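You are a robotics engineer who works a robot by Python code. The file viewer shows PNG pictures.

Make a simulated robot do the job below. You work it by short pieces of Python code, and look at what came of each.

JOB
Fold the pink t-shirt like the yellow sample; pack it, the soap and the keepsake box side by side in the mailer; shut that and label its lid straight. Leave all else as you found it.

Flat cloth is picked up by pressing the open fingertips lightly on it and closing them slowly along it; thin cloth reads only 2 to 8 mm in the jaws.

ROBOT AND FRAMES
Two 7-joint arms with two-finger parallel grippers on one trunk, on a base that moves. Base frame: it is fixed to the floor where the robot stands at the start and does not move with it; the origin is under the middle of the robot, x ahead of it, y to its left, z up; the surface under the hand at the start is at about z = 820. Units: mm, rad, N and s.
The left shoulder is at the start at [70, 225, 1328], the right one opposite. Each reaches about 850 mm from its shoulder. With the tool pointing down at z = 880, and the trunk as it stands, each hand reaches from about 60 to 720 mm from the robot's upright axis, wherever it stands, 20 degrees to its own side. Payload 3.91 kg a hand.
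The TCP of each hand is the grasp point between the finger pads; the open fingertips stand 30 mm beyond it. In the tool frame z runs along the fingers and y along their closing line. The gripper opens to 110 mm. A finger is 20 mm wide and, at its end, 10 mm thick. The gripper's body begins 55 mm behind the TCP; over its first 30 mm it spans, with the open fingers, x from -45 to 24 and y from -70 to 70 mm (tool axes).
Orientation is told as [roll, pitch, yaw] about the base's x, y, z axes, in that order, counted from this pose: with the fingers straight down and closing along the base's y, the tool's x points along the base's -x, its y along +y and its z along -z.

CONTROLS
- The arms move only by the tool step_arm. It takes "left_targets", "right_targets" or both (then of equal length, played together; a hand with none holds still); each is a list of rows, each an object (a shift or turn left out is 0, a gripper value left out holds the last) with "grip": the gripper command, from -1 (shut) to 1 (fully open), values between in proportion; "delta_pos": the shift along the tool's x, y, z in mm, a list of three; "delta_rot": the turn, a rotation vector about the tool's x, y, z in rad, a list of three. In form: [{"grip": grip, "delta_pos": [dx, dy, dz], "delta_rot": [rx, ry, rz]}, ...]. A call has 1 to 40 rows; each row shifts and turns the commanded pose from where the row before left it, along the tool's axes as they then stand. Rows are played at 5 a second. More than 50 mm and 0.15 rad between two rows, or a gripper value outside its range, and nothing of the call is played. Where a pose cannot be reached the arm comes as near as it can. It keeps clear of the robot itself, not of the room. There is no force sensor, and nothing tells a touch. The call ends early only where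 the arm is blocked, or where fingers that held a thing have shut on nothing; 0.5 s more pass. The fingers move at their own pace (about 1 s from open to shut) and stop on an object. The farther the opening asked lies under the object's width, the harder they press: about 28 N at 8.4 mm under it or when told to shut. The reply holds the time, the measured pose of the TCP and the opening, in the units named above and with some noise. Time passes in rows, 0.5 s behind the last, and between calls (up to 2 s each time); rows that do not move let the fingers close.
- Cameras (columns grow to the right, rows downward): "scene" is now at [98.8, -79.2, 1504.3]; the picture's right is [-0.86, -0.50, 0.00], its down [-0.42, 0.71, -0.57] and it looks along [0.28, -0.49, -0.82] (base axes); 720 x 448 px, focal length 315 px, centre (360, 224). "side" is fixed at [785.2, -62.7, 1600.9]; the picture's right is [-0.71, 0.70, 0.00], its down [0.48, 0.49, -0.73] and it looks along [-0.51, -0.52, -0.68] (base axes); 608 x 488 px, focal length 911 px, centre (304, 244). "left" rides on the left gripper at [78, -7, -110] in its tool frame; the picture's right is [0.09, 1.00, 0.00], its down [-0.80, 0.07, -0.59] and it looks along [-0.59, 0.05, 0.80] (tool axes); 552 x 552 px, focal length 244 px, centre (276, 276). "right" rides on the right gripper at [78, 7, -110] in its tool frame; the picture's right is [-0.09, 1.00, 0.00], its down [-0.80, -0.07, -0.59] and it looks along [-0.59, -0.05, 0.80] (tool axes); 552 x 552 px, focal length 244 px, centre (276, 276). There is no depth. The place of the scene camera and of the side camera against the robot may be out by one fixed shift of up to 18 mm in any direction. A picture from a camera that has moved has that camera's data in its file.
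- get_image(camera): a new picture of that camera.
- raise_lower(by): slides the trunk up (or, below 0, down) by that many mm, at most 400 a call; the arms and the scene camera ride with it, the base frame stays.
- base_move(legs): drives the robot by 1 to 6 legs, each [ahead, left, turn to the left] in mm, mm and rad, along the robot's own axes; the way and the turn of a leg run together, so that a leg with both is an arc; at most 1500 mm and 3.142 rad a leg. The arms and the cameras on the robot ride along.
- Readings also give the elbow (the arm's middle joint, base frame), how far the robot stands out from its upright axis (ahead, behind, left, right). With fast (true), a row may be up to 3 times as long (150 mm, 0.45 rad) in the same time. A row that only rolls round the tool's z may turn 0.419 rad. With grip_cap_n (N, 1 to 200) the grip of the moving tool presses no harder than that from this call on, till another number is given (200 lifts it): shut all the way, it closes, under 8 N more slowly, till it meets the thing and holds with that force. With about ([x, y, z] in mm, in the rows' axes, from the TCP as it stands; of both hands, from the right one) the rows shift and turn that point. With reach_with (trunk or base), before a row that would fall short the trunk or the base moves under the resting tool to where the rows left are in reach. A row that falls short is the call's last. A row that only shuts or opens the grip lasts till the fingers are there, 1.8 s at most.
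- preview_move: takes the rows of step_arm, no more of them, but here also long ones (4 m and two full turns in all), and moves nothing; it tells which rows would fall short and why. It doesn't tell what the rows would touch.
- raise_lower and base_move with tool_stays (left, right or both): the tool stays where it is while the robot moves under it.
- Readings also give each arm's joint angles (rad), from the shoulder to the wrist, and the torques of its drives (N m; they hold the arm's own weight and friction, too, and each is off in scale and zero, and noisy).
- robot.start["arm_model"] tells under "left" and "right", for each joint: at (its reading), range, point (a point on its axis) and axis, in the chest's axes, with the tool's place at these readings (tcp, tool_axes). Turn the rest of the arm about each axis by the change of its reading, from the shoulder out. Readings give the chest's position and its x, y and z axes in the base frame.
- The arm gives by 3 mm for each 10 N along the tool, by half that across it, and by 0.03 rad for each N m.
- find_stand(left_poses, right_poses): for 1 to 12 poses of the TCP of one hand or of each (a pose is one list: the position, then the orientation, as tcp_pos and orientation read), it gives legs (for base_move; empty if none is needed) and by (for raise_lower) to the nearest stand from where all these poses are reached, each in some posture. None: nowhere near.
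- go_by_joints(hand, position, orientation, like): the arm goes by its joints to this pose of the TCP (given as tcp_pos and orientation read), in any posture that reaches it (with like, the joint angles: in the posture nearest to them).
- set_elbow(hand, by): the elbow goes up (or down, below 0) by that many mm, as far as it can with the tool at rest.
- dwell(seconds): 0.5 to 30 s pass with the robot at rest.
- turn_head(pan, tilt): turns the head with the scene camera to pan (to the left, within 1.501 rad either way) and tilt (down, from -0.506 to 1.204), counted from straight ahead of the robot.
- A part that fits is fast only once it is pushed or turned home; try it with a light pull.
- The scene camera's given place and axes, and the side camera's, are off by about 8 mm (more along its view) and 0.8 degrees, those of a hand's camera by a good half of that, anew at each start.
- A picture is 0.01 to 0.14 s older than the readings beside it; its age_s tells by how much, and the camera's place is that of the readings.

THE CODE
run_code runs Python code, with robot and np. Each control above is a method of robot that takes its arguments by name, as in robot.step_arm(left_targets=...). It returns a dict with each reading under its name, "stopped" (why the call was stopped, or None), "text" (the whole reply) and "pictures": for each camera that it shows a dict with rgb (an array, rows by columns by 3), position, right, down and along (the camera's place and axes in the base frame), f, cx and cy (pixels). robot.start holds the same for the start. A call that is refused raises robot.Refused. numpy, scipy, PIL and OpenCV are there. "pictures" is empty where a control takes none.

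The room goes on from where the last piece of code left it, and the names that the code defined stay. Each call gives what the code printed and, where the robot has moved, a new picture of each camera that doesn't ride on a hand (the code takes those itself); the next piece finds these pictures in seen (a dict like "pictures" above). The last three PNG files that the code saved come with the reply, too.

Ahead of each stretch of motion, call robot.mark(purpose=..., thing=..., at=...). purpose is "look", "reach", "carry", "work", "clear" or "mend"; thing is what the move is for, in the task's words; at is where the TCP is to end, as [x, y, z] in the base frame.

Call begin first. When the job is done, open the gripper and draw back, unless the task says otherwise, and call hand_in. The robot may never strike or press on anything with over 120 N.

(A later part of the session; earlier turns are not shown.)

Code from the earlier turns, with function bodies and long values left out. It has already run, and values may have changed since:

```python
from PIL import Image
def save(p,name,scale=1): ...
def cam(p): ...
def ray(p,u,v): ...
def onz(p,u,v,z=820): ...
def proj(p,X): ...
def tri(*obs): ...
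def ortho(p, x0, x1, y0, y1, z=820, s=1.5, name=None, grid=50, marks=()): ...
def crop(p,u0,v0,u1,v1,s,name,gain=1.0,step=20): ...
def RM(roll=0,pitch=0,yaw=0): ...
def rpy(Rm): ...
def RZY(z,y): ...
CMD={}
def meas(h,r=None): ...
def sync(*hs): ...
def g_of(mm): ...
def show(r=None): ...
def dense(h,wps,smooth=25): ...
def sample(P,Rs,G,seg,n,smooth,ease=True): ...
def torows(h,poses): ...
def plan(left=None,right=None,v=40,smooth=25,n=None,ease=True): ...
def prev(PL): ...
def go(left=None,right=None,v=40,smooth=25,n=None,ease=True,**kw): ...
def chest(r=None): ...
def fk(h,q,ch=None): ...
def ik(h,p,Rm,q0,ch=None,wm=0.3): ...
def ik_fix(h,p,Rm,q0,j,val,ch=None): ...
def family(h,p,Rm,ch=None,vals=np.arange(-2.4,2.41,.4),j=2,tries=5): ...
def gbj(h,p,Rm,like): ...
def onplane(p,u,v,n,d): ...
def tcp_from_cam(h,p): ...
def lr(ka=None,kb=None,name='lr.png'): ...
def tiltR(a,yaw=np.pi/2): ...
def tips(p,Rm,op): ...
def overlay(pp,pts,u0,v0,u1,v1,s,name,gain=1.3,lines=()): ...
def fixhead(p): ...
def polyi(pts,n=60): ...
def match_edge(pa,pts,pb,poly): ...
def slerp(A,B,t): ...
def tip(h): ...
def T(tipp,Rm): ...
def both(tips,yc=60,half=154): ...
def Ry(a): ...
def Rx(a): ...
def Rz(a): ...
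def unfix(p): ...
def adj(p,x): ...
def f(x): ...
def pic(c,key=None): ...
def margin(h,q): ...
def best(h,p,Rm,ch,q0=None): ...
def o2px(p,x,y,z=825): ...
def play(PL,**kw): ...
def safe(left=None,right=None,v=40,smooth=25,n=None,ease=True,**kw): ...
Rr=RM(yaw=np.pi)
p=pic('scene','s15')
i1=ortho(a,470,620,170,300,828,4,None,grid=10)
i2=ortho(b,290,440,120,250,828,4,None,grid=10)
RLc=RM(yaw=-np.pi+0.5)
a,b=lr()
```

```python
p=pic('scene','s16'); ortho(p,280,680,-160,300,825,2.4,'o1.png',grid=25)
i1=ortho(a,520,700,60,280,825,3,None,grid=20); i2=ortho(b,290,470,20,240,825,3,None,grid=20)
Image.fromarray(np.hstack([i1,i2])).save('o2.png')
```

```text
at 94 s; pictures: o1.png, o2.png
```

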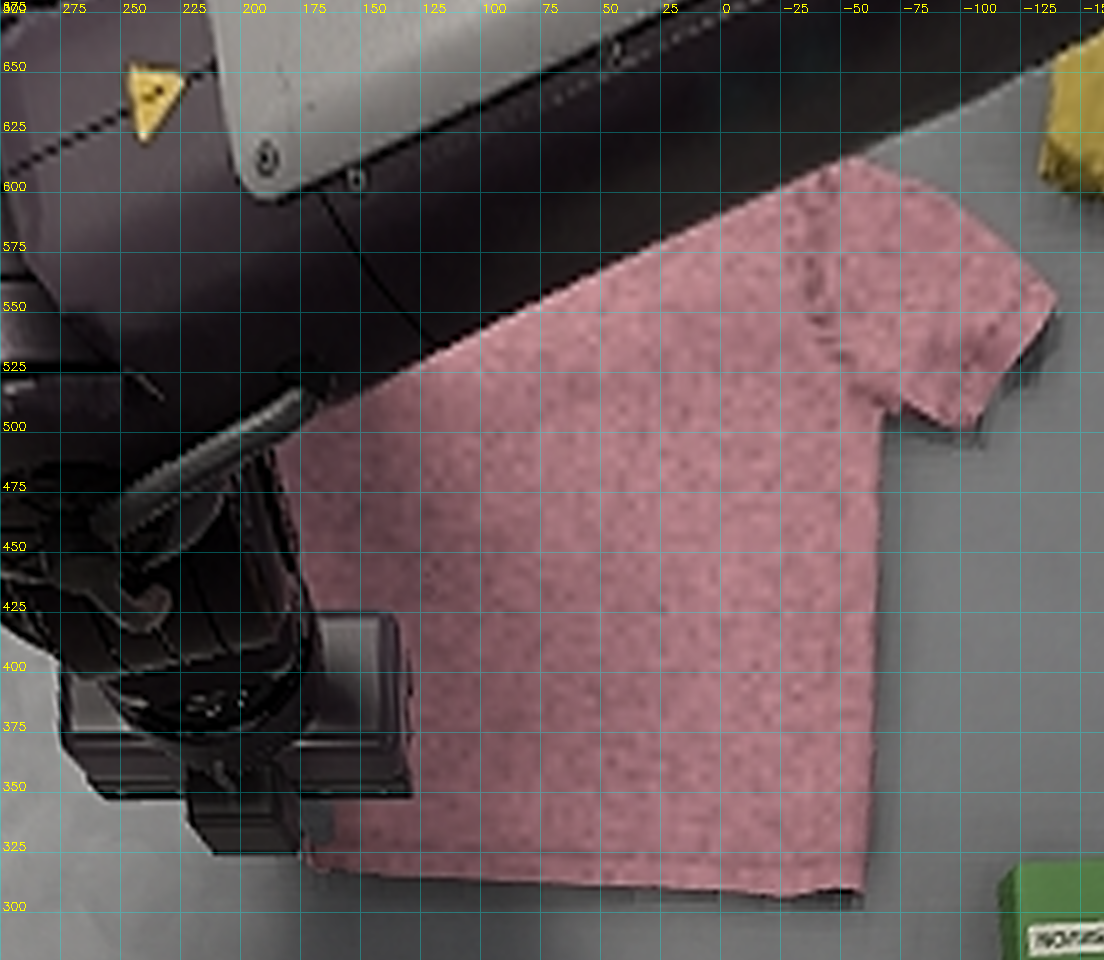

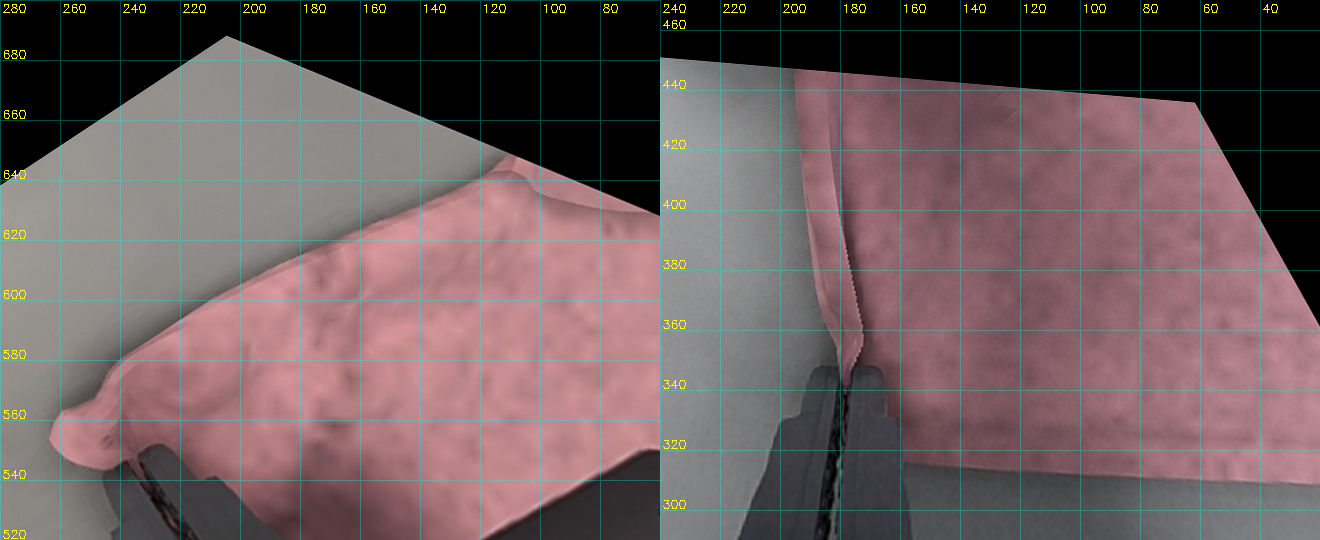

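```python
def arc(p0,p1,h,yaw0,yaw1,zend,n=8,g=0):
    out=[]
    for t in np.linspace(0,1,n+1)[1:]:
        s=(1-np.cos(np.pi*t))/2
        p=np.array(p0,float)+(np.array(p1,float)-np.array(p0,float))*s
        z=852+(zend-852)*t+h*np.sin(np.pi*t)
        out.append(((p[0],p[1],z),RM(yaw=yaw0+(yaw1-yaw0)*s),g))
    return out
Lw=arc((540,233),(532,37),78,-np.pi+.5,-np.pi-.55,864)
Rw=arc((337,175),(334,108),30,np.pi,np.pi-.05,861)
robot.mark(purpose='work',thing='pink t-shirt',at=[532,37,864])
safe(left=Lw,right=Rw,v=24,smooth=10)
p=pic('scene','s17'); ortho(p,280,680,-160,300,825,2.4,'o1.png',grid=25)
a,b=lr()
i1=ortho(a,480,700,-80,200,828,2.5,None,grid=20); i2=ortho(b,290,510,-80,200,828,2.5,None,grid=20)
Image.fromarray(np.hstack([i1,i2])).save('o2.png')
```

```text
19 rows: every row is in reach
t 99.2 stopped None | base [2.9, 55.5, 0.004] chest z 1228.2
left [532.2  36.8 863.8] [-0.002, 0.002, 2.592] open 2.7 err [ 0.2 -0.2 -0.2] elbow [365.0, 240.0, 1265.0] q [1.74, -0.09, -2.25, 1.18, -0.97, 0.39, -0.78]
right [334.4 107.7 860.4] [0.002, 0.002, 3.091] open 2.7 err [ 0.4 -0.3 -0.6] elbow [370.0, -149.0, 1245.0] q [1.65, 0.0, -1.99, 1.81, -1.15, -0.02, 0.27]
at 99 s; pictures: scene, side, o1.png, lr.png, o2.png
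```

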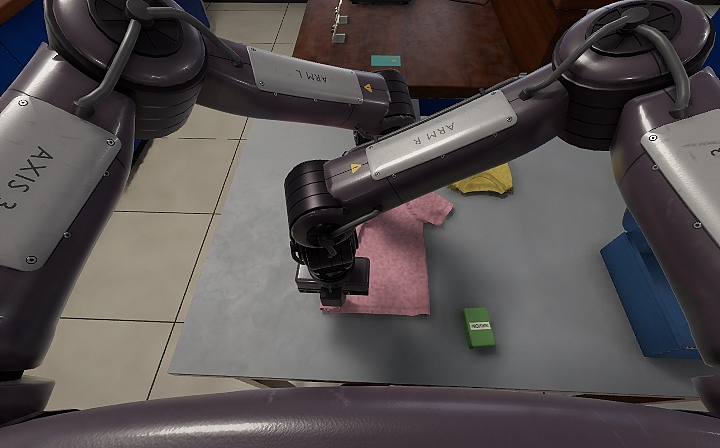

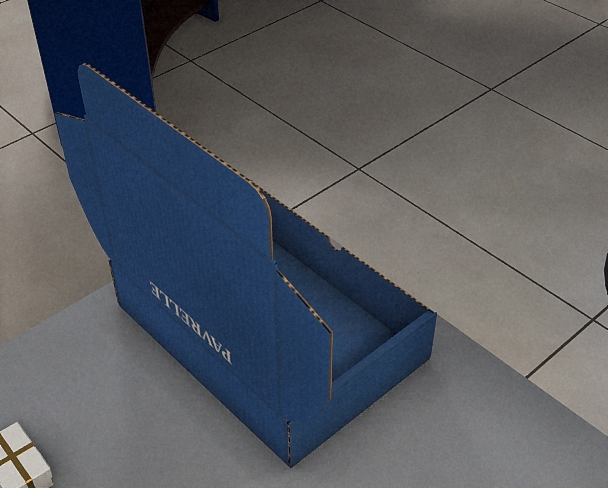

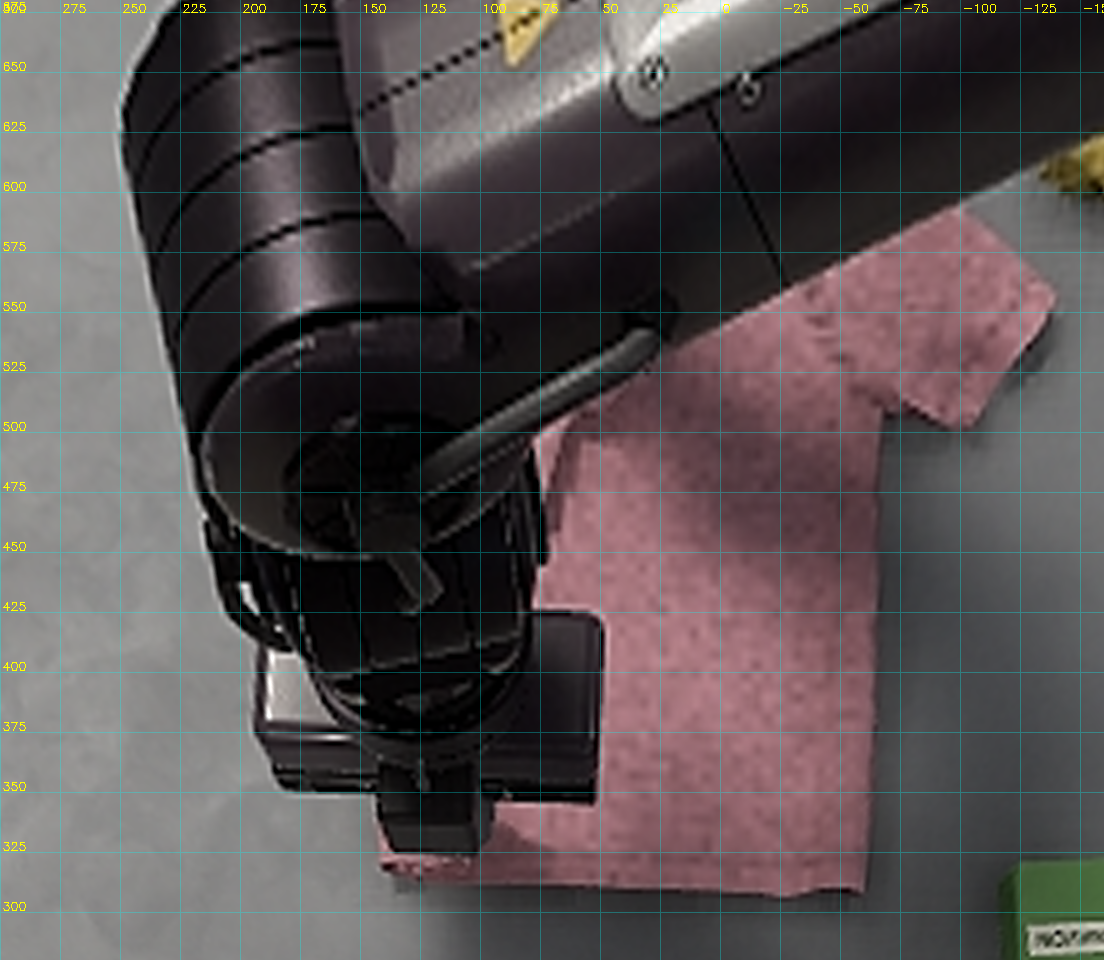

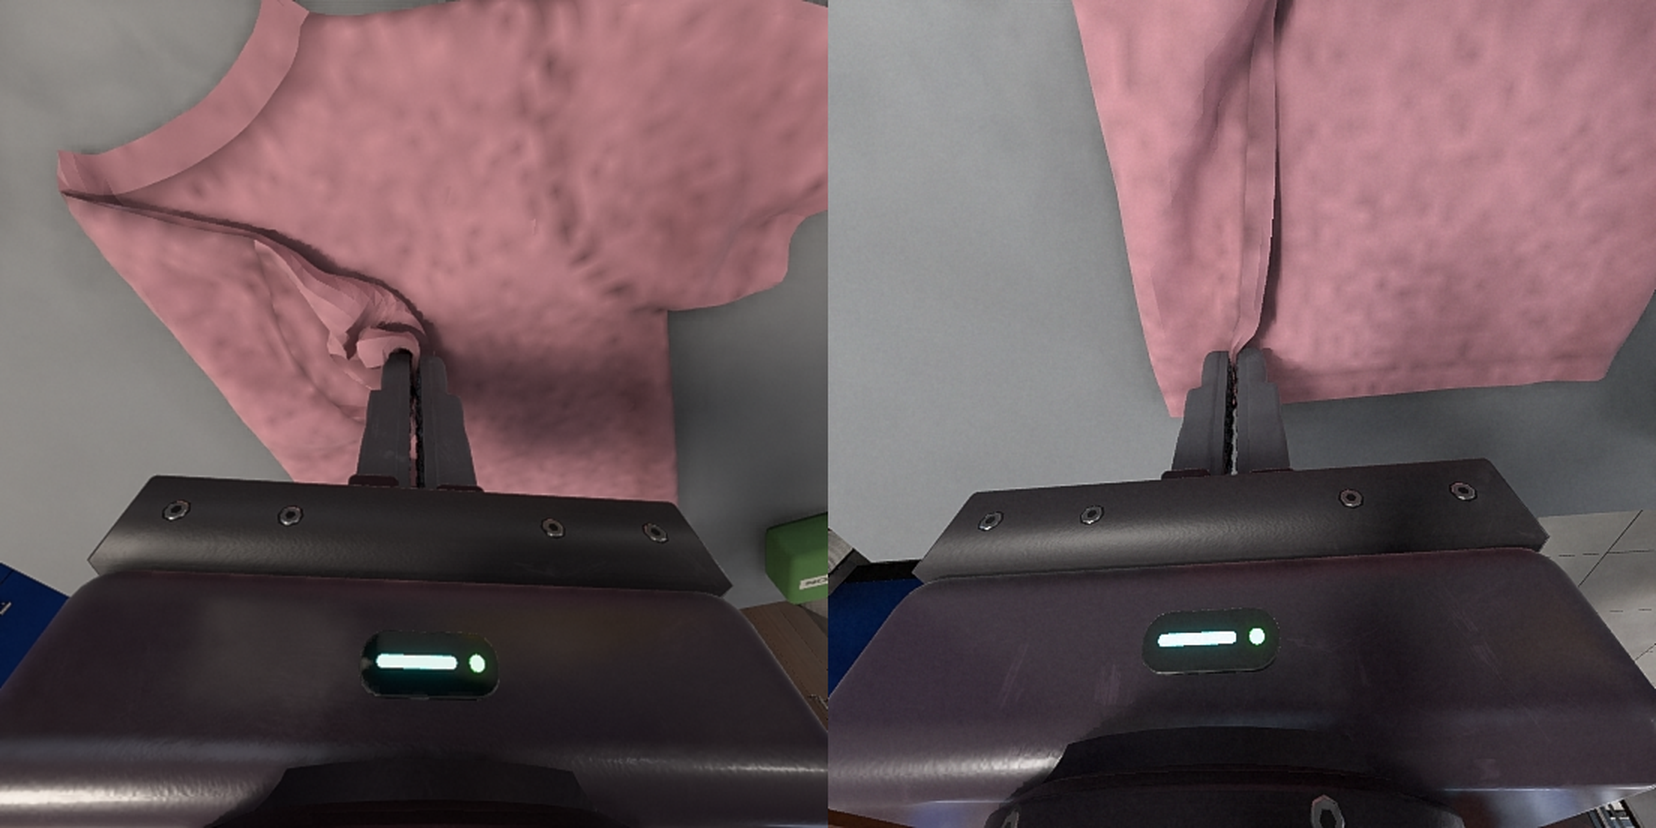

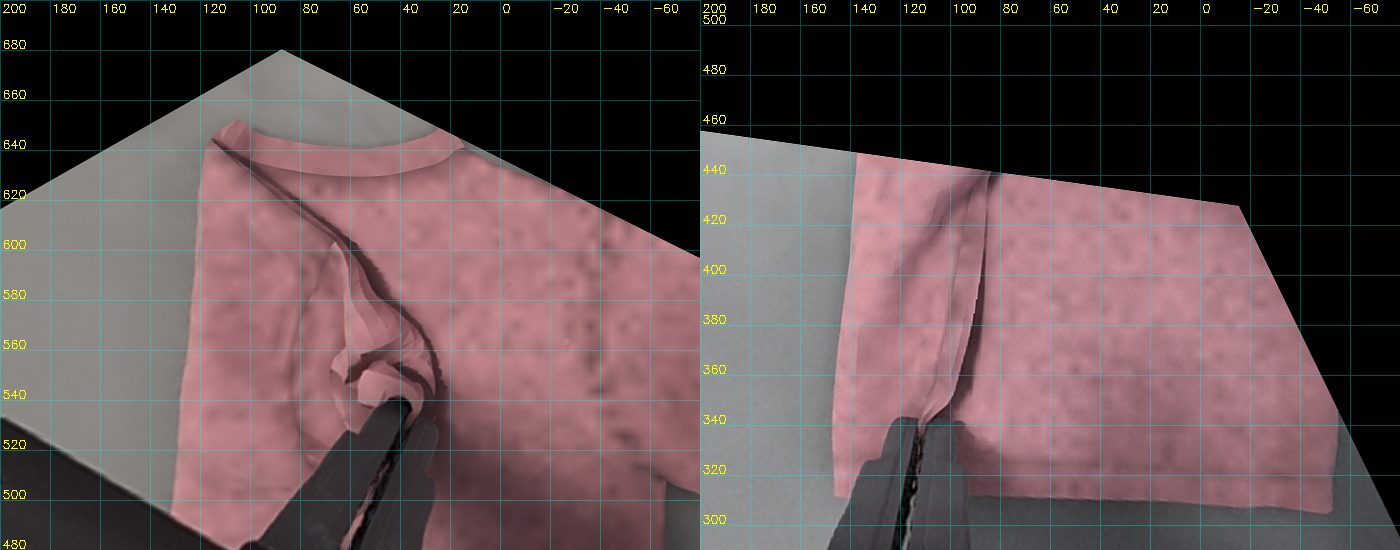

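```python
Ra_=RM(yaw=-np.pi-.35)
safe(left=[((540,62,895),RM(yaw=-np.pi-.4),0),((550,105,925),RM(yaw=-np.pi-.15),0),((550,72,895),RM(yaw=-np.pi-.3),0),((547,55,864),Ra_,0)],v=24,smooth=10)
a,b=lr()
i1=ortho(a,480,700,-80,200,828,2.5,None,grid=20); i2=ortho(b,290,510,-80,200,828,2.5,None,grid=20)
Image.fromarray(np.hstack([i1,i2])).save('o2.png')
```

```text
12 rows: every row is in reach
t 102.0 stopped None | base [2.9, 55.5, 0.004] chest z 1228.3
left [547.2  54.9 864.1] [0.0, 0.002, 2.791] open 2.7 err [ 0.2 -0.1  0.1] elbow [367.0, 252.0, 1257.0] q [1.71, -0.05, -2.22, 1.14, -1.02, 0.38, -0.67]
right [334.4 107.8 860.4] [0.002, 0.002, 3.091] open 2.7 err [ 0.4 -0.2 -0.6] elbow [370.0, -149.0, 1245.0] q [1.65, 0.0, -1.99, 1.81, -1.15, -0.02, 0.27]
at 102 s; pictures: scene, side, lr.png, o2.png
```

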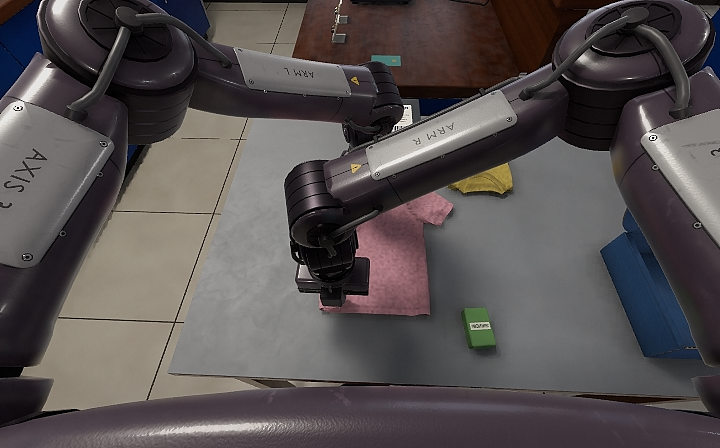

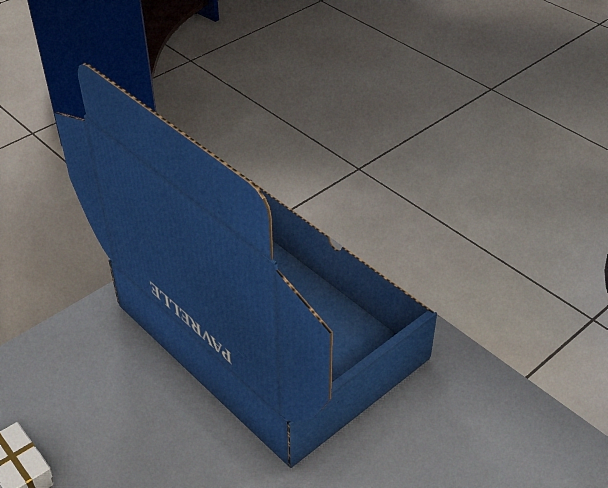

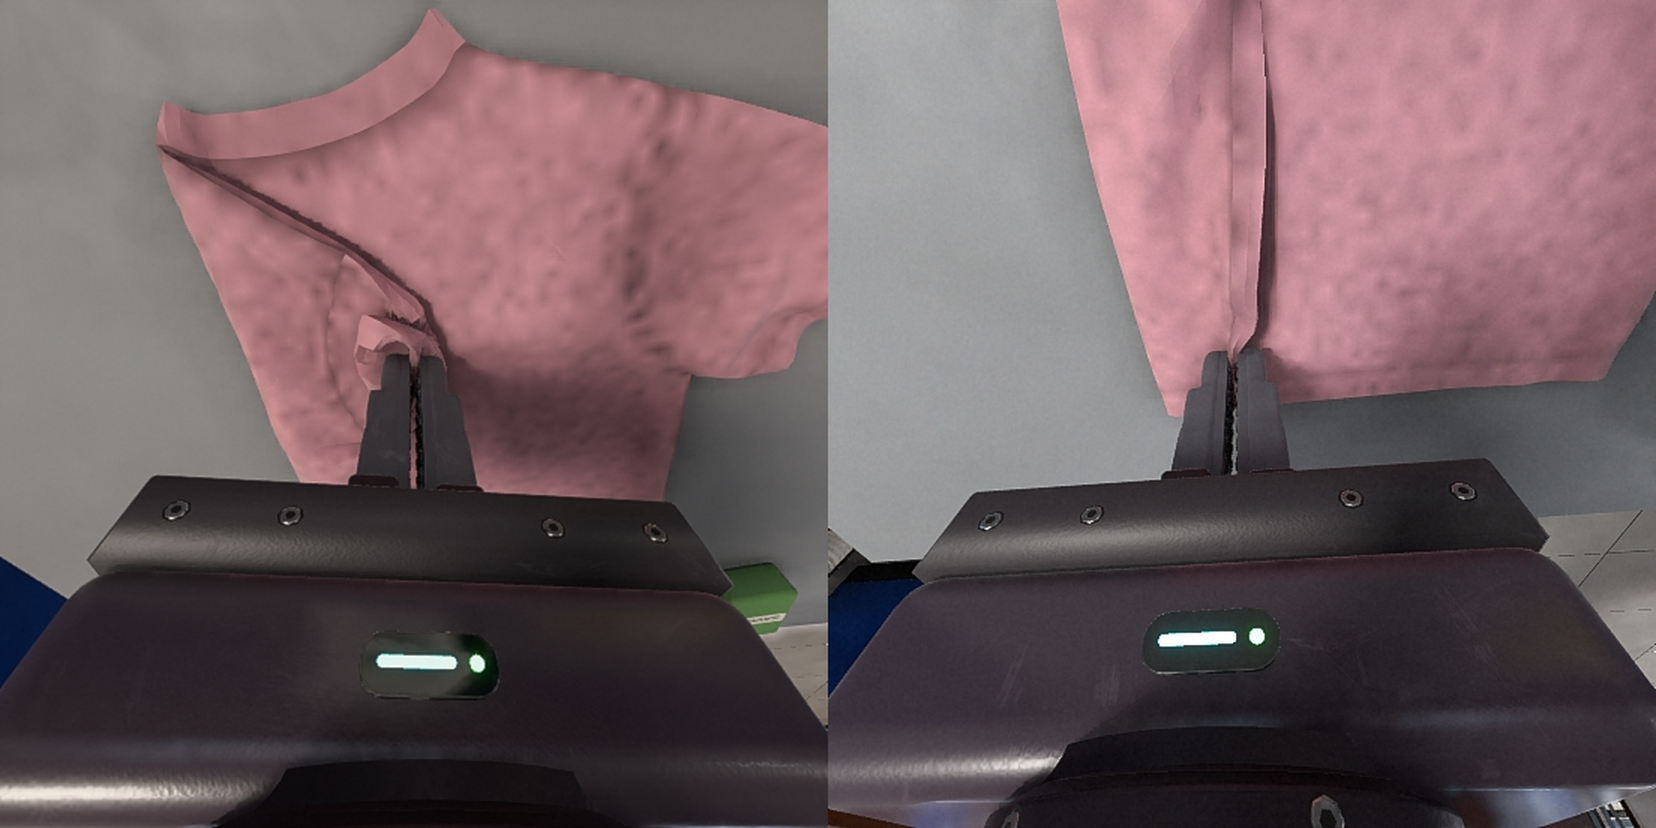

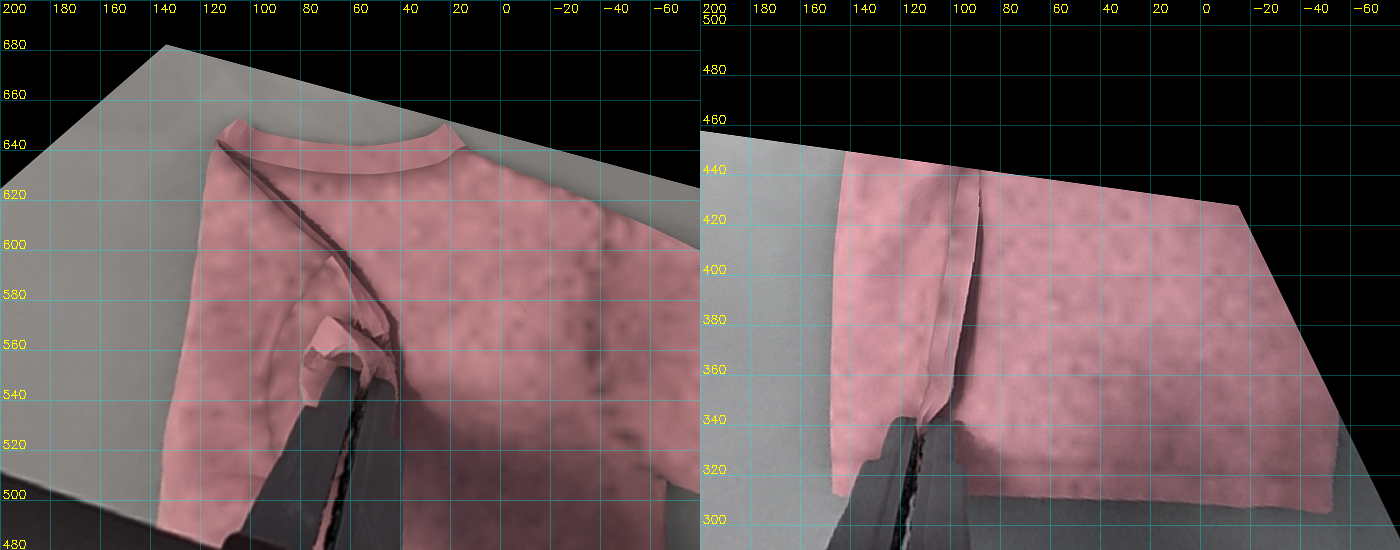

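```python
robot.mark(purpose='mend',thing='pink t-shirt',at=[543,48,864])
Y=lambda a: RM(yaw=-np.pi+a)
safe(left=[((545,75,905),Y(-.25),0),((540,135,942),Y(.1),0),((538,195,918),Y(.4),0),((540,222,882),Y(.5),0)],v=28,smooth=15)
a=pic('left'); i1=ortho(a,480,700,0,280,828,2.5,None,grid=20)
safe(left=[((543,190,884),Y(.45),0),((547,120,884),Y(.1),0),((545,65,878),Y(-.25),0),((543,48,864),Y(-.35),0)],v=24,smooth=15)
a,b=lr()
i2=ortho(a,480,700,-80,200,828,2.5,None,grid=20)
Image.fromarray(np.hstack([i1,i2])).save('o2.png')
```

```text
13 rows: every row is in reach
t 105.7 stopped None | base [2.9, 55.5, 0.004] chest z 1228.2
left [540.2 221.4 881.7] [0.0, -0.004, -2.646] open 2.7 err [ 0.2 -0.6 -0.3] elbow [344.0, 403.1, 1262.0] q [1.73, 0.47, -2.1, 1.44, -1.13, 0.2, -0.1]
right [334.5 108.6 860.4] [0.003, 0.002, 3.091] open 2.7 err [ 0.5  0.6 -0.6] elbow [370.0, -149.0, 1245.0] q [1.65, 0.0, -1.99, 1.81, -1.15, -0.02, 0.27]
15 rows: every row is in reach
t 109.6 stopped None | base [2.9, 55.5, 0.004] chest z 1229.0
left [543.   47.4 864.2] [0.0, -0.002, 2.793] open 2.4 err [ 0.  -0.6  0.2] elbow [367.0, 249.0, 1254.0] q [1.7, -0.06, -2.19, 1.12, -1.04, 0.37, -0.67]
right [334.4 107.7 860.4] [0.002, 0.002, 3.091] open 2.7 err [ 0.4 -0.3 -0.6] elbow [370.0, -149.0, 1245.0] q [1.65, 0.0, -1.99, 1.81, -1.15, -0.02, 0.27]
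at 111 s; pictures: scene, side, lr.png, o2.png
```

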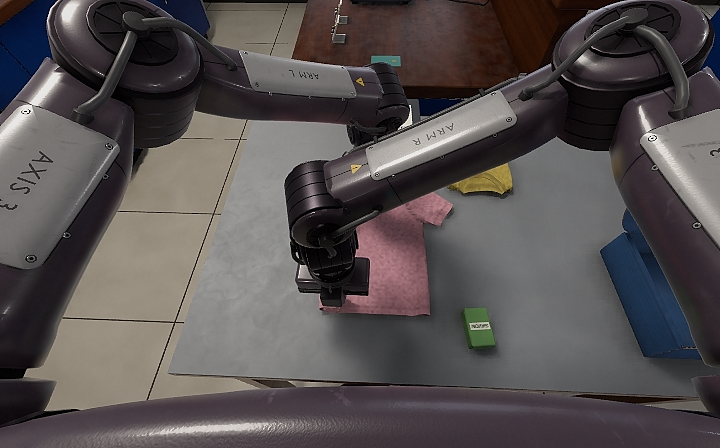

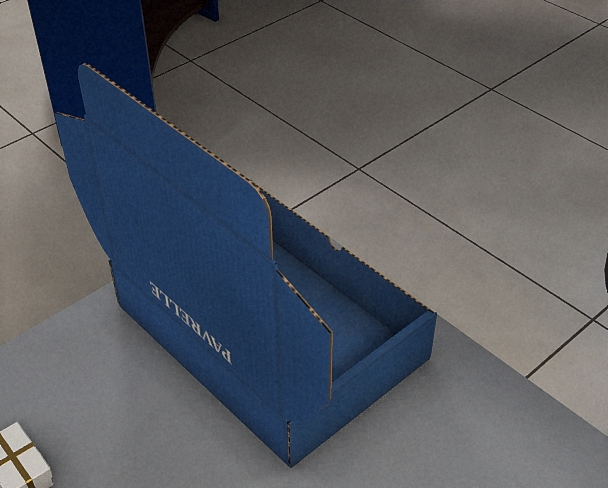

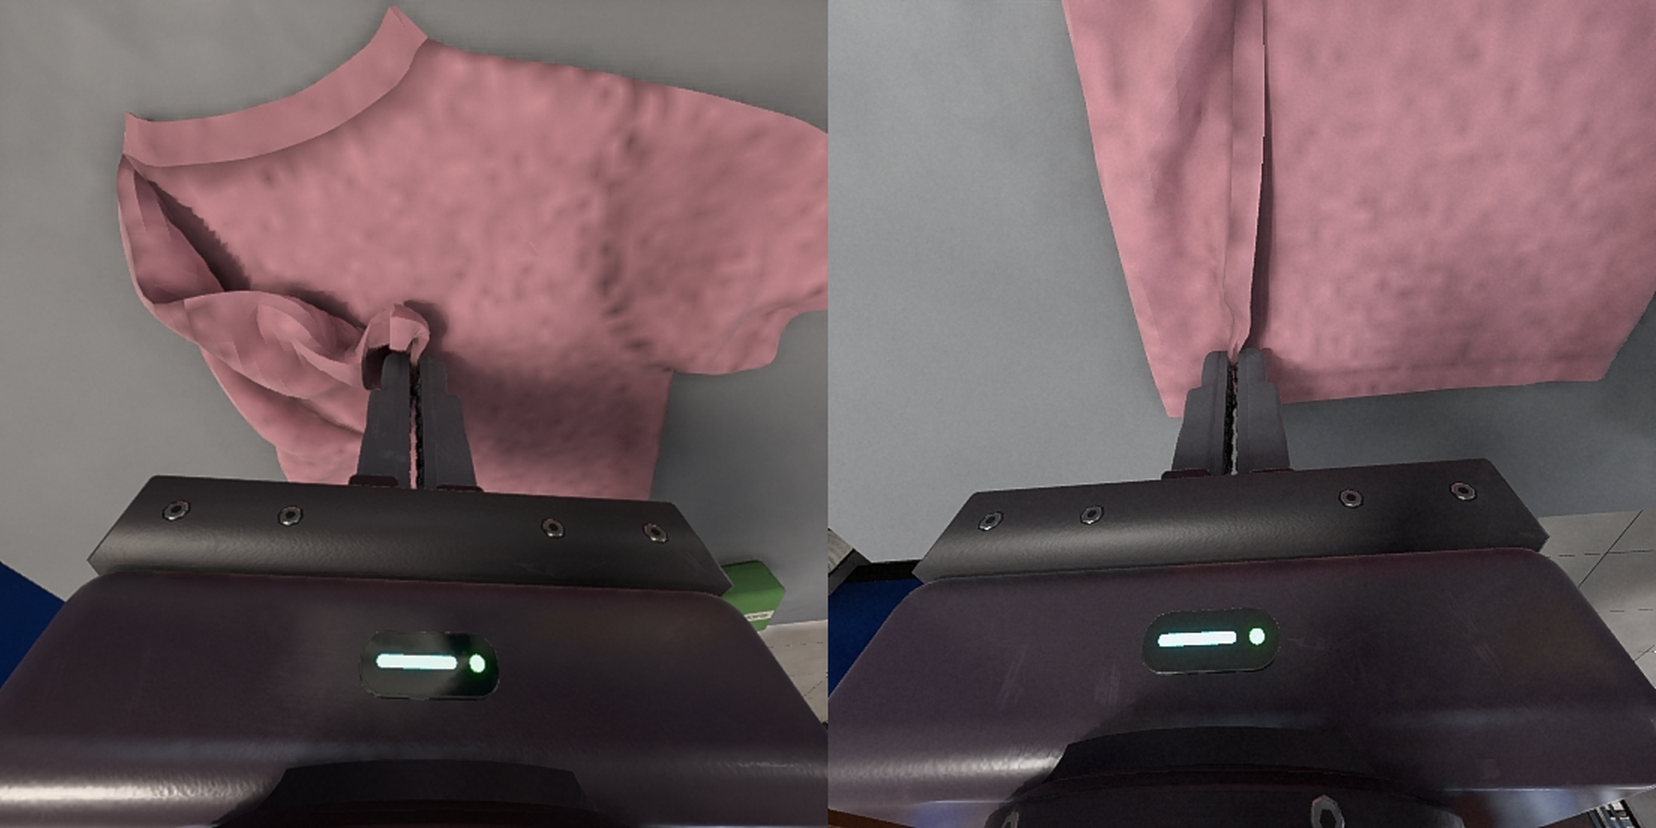

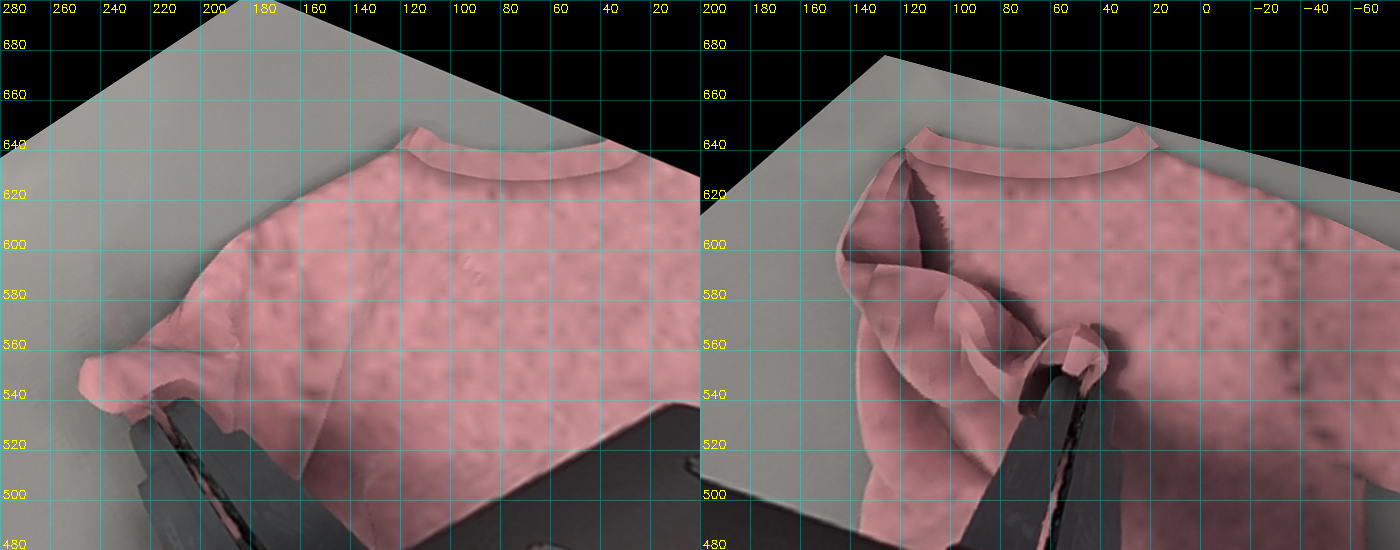

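```python
robot.mark(purpose='clear',thing='pink t-shirt',at=[420,-120,960])
Rc=CMD['right'][1]
go(right=[((334,100,861),Rc,24)],n=2)
safe(right=[((334,78,863),Rc,24),((340,55,900),Rc,26),((470,-125,960),RM(yaw=2.75),32)],v=40,smooth=15)
p=pic('scene','s18'); crop(p,280,150,470,330,5.5,'c1.png')
b=pic('right','r18'); a=pic('left','l18'); save(b,'r.png',1.6)
ortho(p,280,680,-160,300,828,2.4,'o1.png',grid=25)
```

```text
t 112.4 stopped None | base [2.9, 55.5, 0.004] chest z 1229.0
left [543.1  47.3 864.3] [0.0, -0.002, 2.793] open 2.4 err [ 0.1 -0.7  0.3] elbow [367.0, 249.0, 1254.0] q [1.7, -0.06, -2.19, 1.12, -1.04, 0.37, -0.67]
right [334.4  99.4 860.6] [0.002, 0.0, 3.091] open 23.5 err [ 0.4 -0.6 -0.4] elbow [370.0, -157.0, 1246.0] q [1.66, 0.03, -2.0, 1.84, -1.14, -0.03, 0.26]
10 rows: every row is in reach
t 116.0 stopped None | base [2.9, 55.5, 0.004] chest z 1228.7
left [543.5  47.  864.3] [-0.002, -0.003, 2.793] open 2.4 err [ 0.5 -1.   0.3] elbow [367.0, 249.0, 1255.0] q [1.7, -0.06, -2.19, 1.13, -1.04, 0.37, -0.67]
right [ 470.7 -125.   959. ] [-0.003, -0.002, 2.751] open 31.3 err [ 0.7  0.  -1. ] elbow [299.0, -345.0, 1308.0] q [1.94, 0.69, -2.07, 1.85, -1.25, 0.2, -0.06]
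at 116 s; pictures: scene, side, c1.png, r.png, o1.png
```

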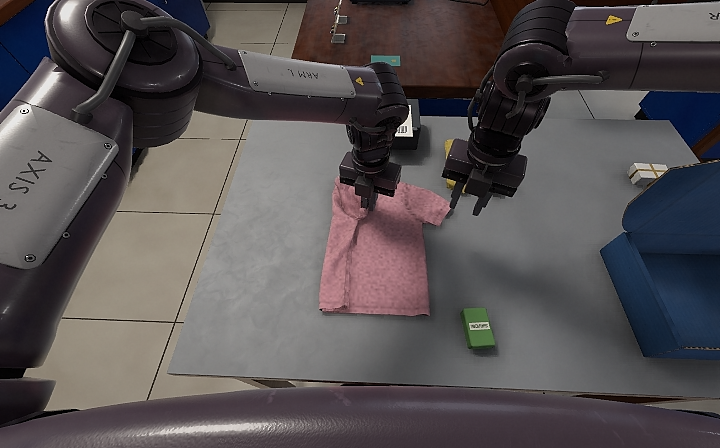

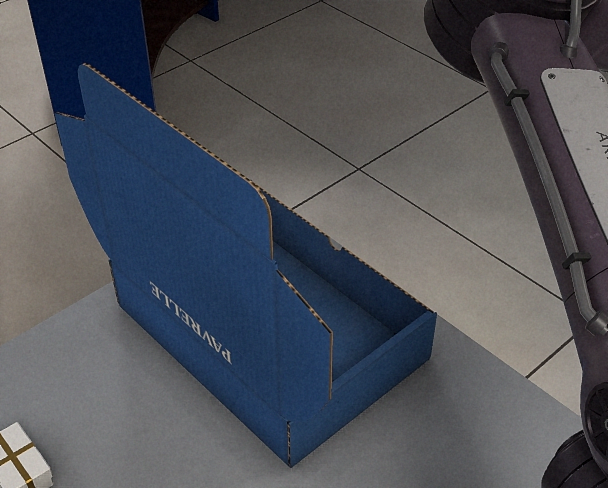

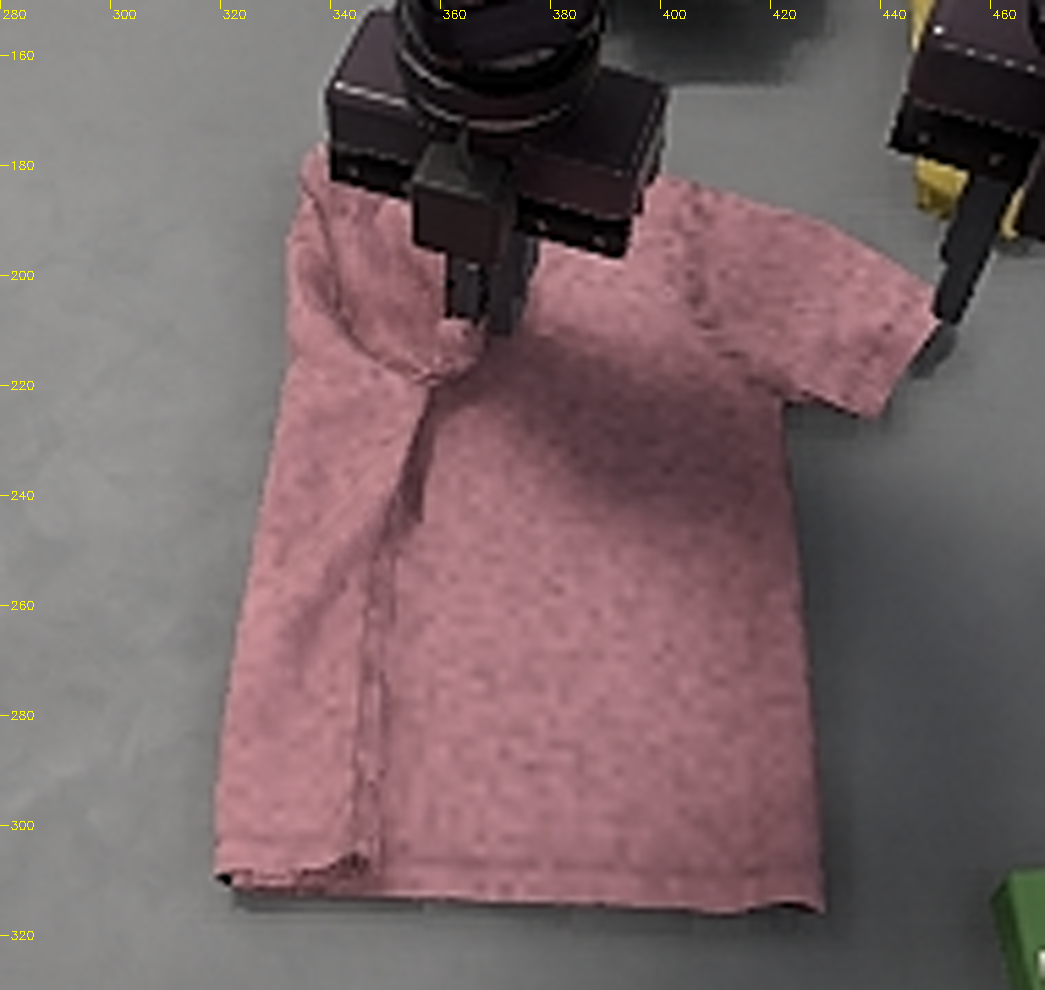

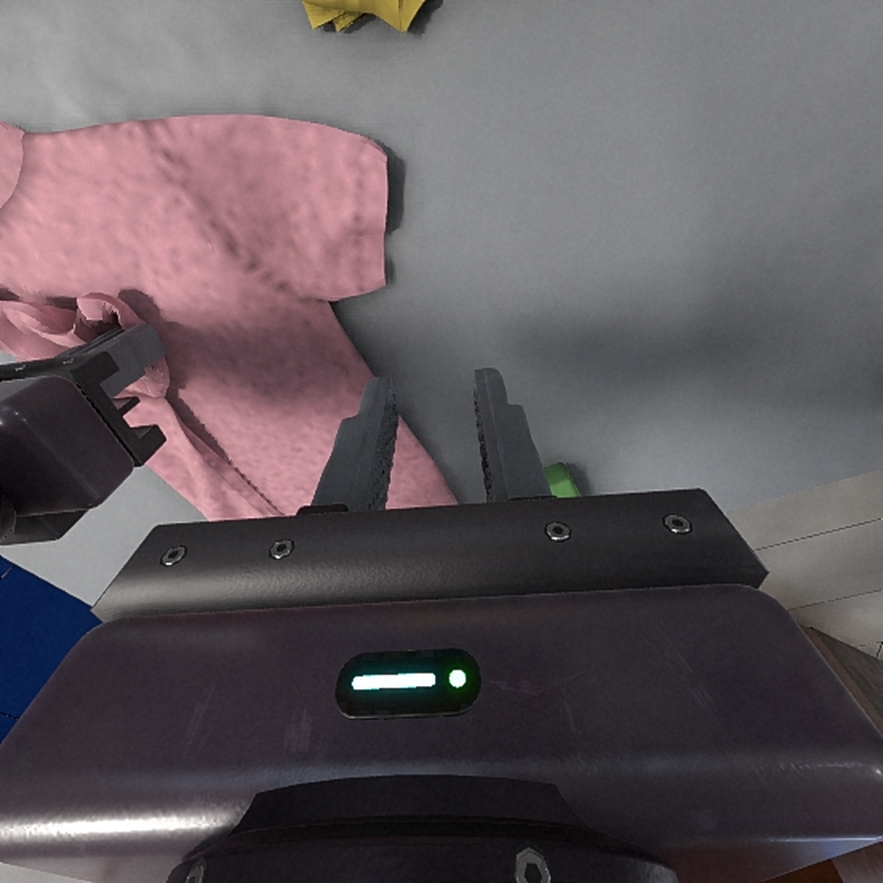

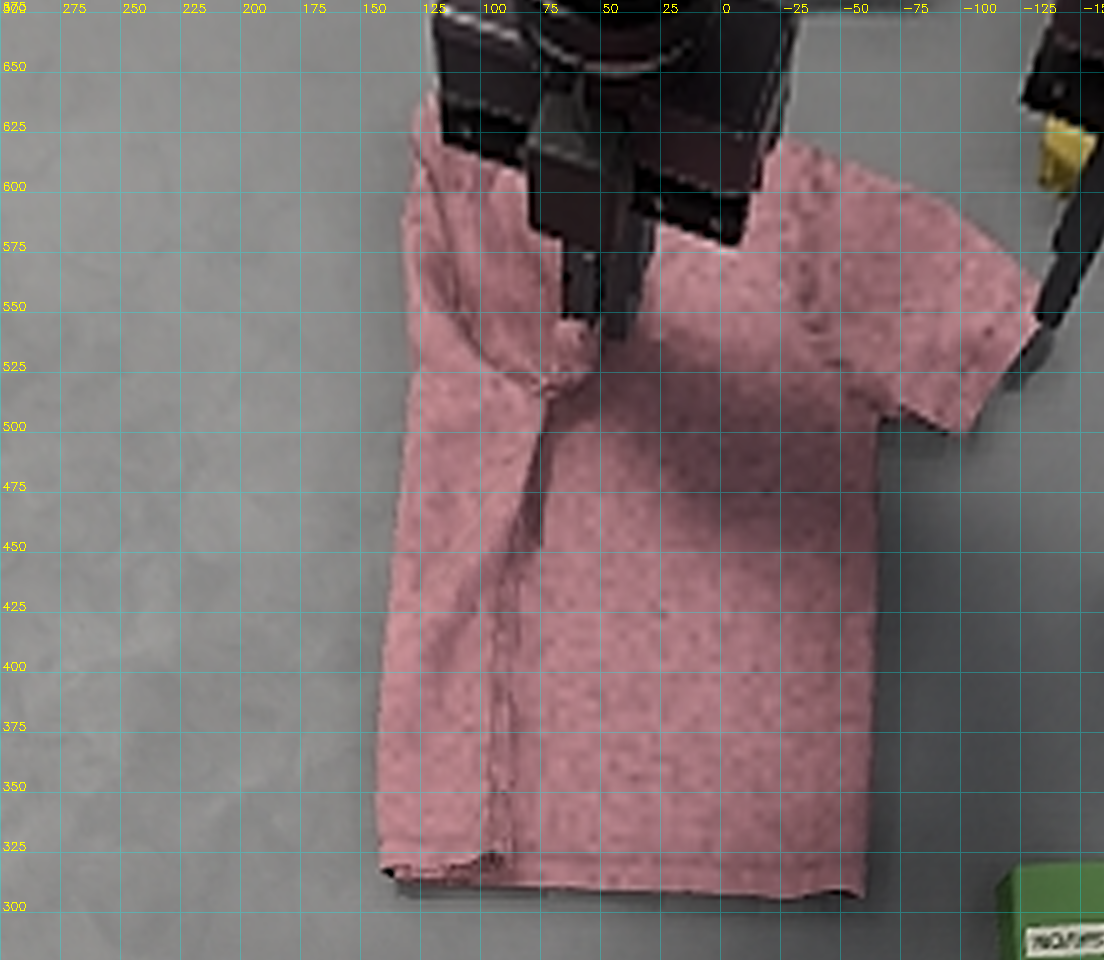

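```python
robot.mark(purpose='mend',thing='pink t-shirt',at=[537,38,864])
safe(left=[((543,70,905),Y(-.3),0),((538,60,900),Y(-.45),0),((535,42,880),Y(-.55),0),((535,37,864),Y(-.55),0)],v=20,smooth=12)
a=pic('left'); save(a,'l.png',1.5); i2=ortho(a,480,700,-80,200,828,2.5,'o2.png',grid=20)
```

```text
10 rows: every row is in reach
t 119.1 stopped None | base [2.9, 55.5, 0.004] chest z 1228.8
left [535.5  37.  863.8] [-0.002, -0.002, 2.597] open 2.4 err [ 0.5  0.  -0.2] elbow [366.0, 241.0, 1262.0] q [1.72, -0.09, -2.23, 1.16, -1.0, 0.39, -0.8]
right [ 470.8 -125.1  959.1] [-0.003, -0.002, 2.752] open 31.3 err [ 0.8 -0.1 -0.9] elbow [299.0, -345.0, 1308.0] q [1.94, 0.69, -2.07, 1.85, -1.25, 0.2, -0.06]
at 120 s; pictures: scene, side, l.png, o2.png
```

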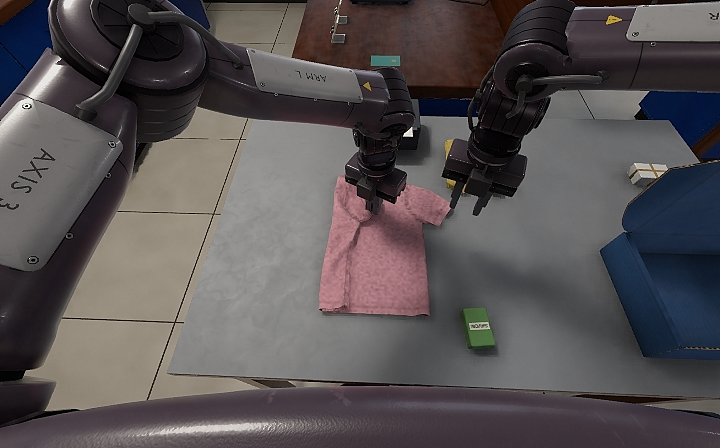

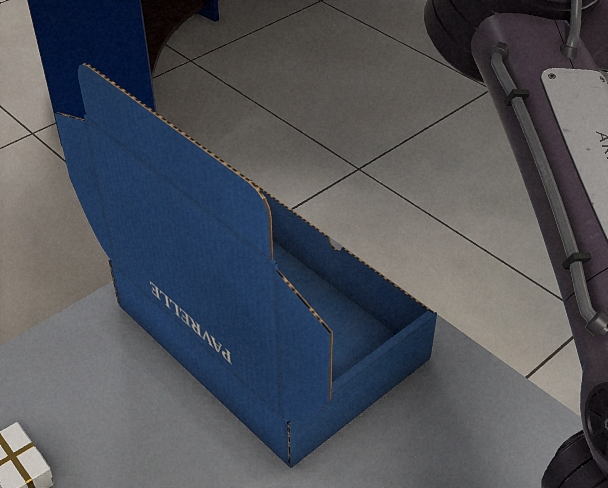

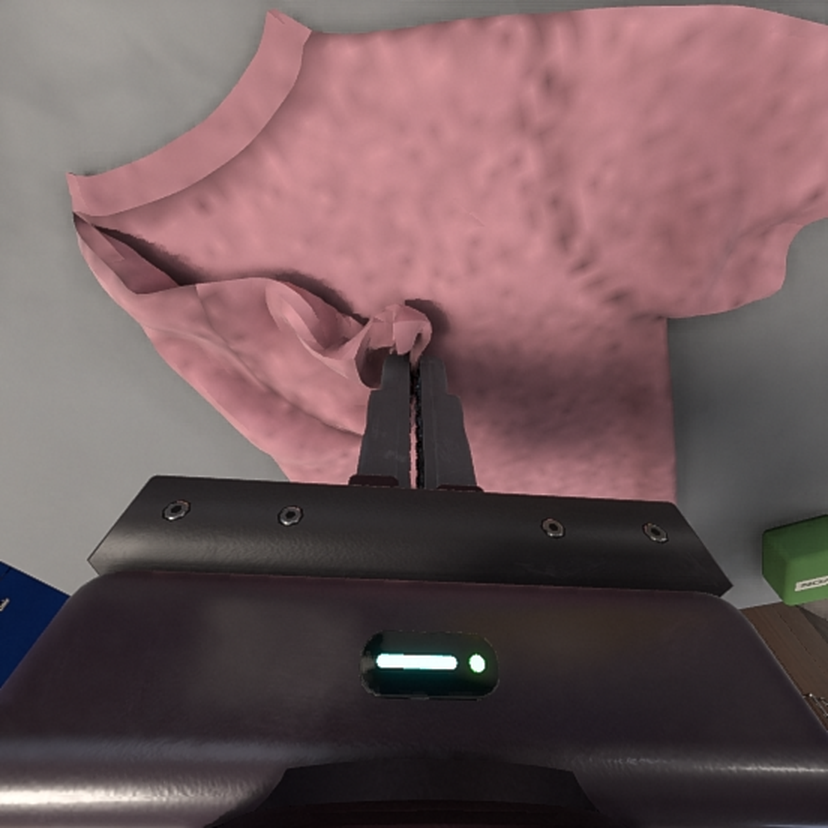

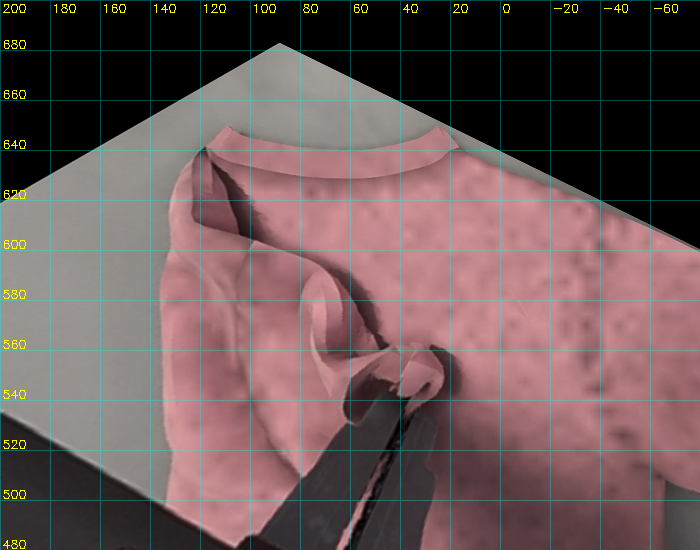

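```python
robot.mark(purpose='work',thing='pink t-shirt',at=[590,100,905])
Rc=CMD['left'][1]; dirn=np.array([-np.sin(.55),-np.cos(.55),0])
P=CMD['left'][0]
go(left=[(P+8*dirn+[0,0,-2],Rc,26)],n=2)
safe(left=[(P+36*dirn+[0,0,-3],Rc,26),(P+42*dirn+[0,0,35],Rc,26),((585,100,925),Y(0),26)],v=30,smooth=10)
a=pic('left','l19'); save(a,'l.png',1.5); i2=ortho(a,450,700,-80,200,828,2.5,'o2.png',grid=20)
p=pic('scene','s19'); crop(p,280,150,470,330,5.5,'c1.png')
```

```text
t 121.3 stopped None | base [2.9, 55.5, 0.004] chest z 1228.8
left [531.2  30.  862.1] [-0.002, -0.003, 2.588] open 25.5 err [ 0.4 -0.2  0.1] elbow [365.0, 236.0, 1260.0] q [1.72, -0.1, -2.23, 1.15, -1.0, 0.39, -0.8]
right [ 470.8 -125.1  959.1] [-0.003, -0.002, 2.752] open 31.3 err [ 0.8 -0.1 -0.9] elbow [299.0, -345.0, 1309.0] q [1.94, 0.69, -2.07, 1.85, -1.25, 0.2, -0.06]
11 rows: every row is in reach
t 124.1 stopped None | base [2.9, 55.5, 0.004] chest z 1228.8
left [585.8  99.5 925.3] [0.0, 0.0, -3.14] open 25.5 err [ 0.8 -0.5  0.3] elbow [366.0, 281.0, 1279.0] q [1.77, 0.05, -2.13, 1.07, -1.17, 0.43, -0.52]
right [ 470.8 -125.1  959.1] [-0.003, -0.002, 2.752] open 31.3 err [ 0.8 -0.1 -0.9] elbow [299.0, -345.0, 1308.0] q [1.94, 0.7, -2.07, 1.85, -1.25, 0.2, -0.06]
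at 124 s; pictures: scene, side, l.png, o2.png, c1.png
```

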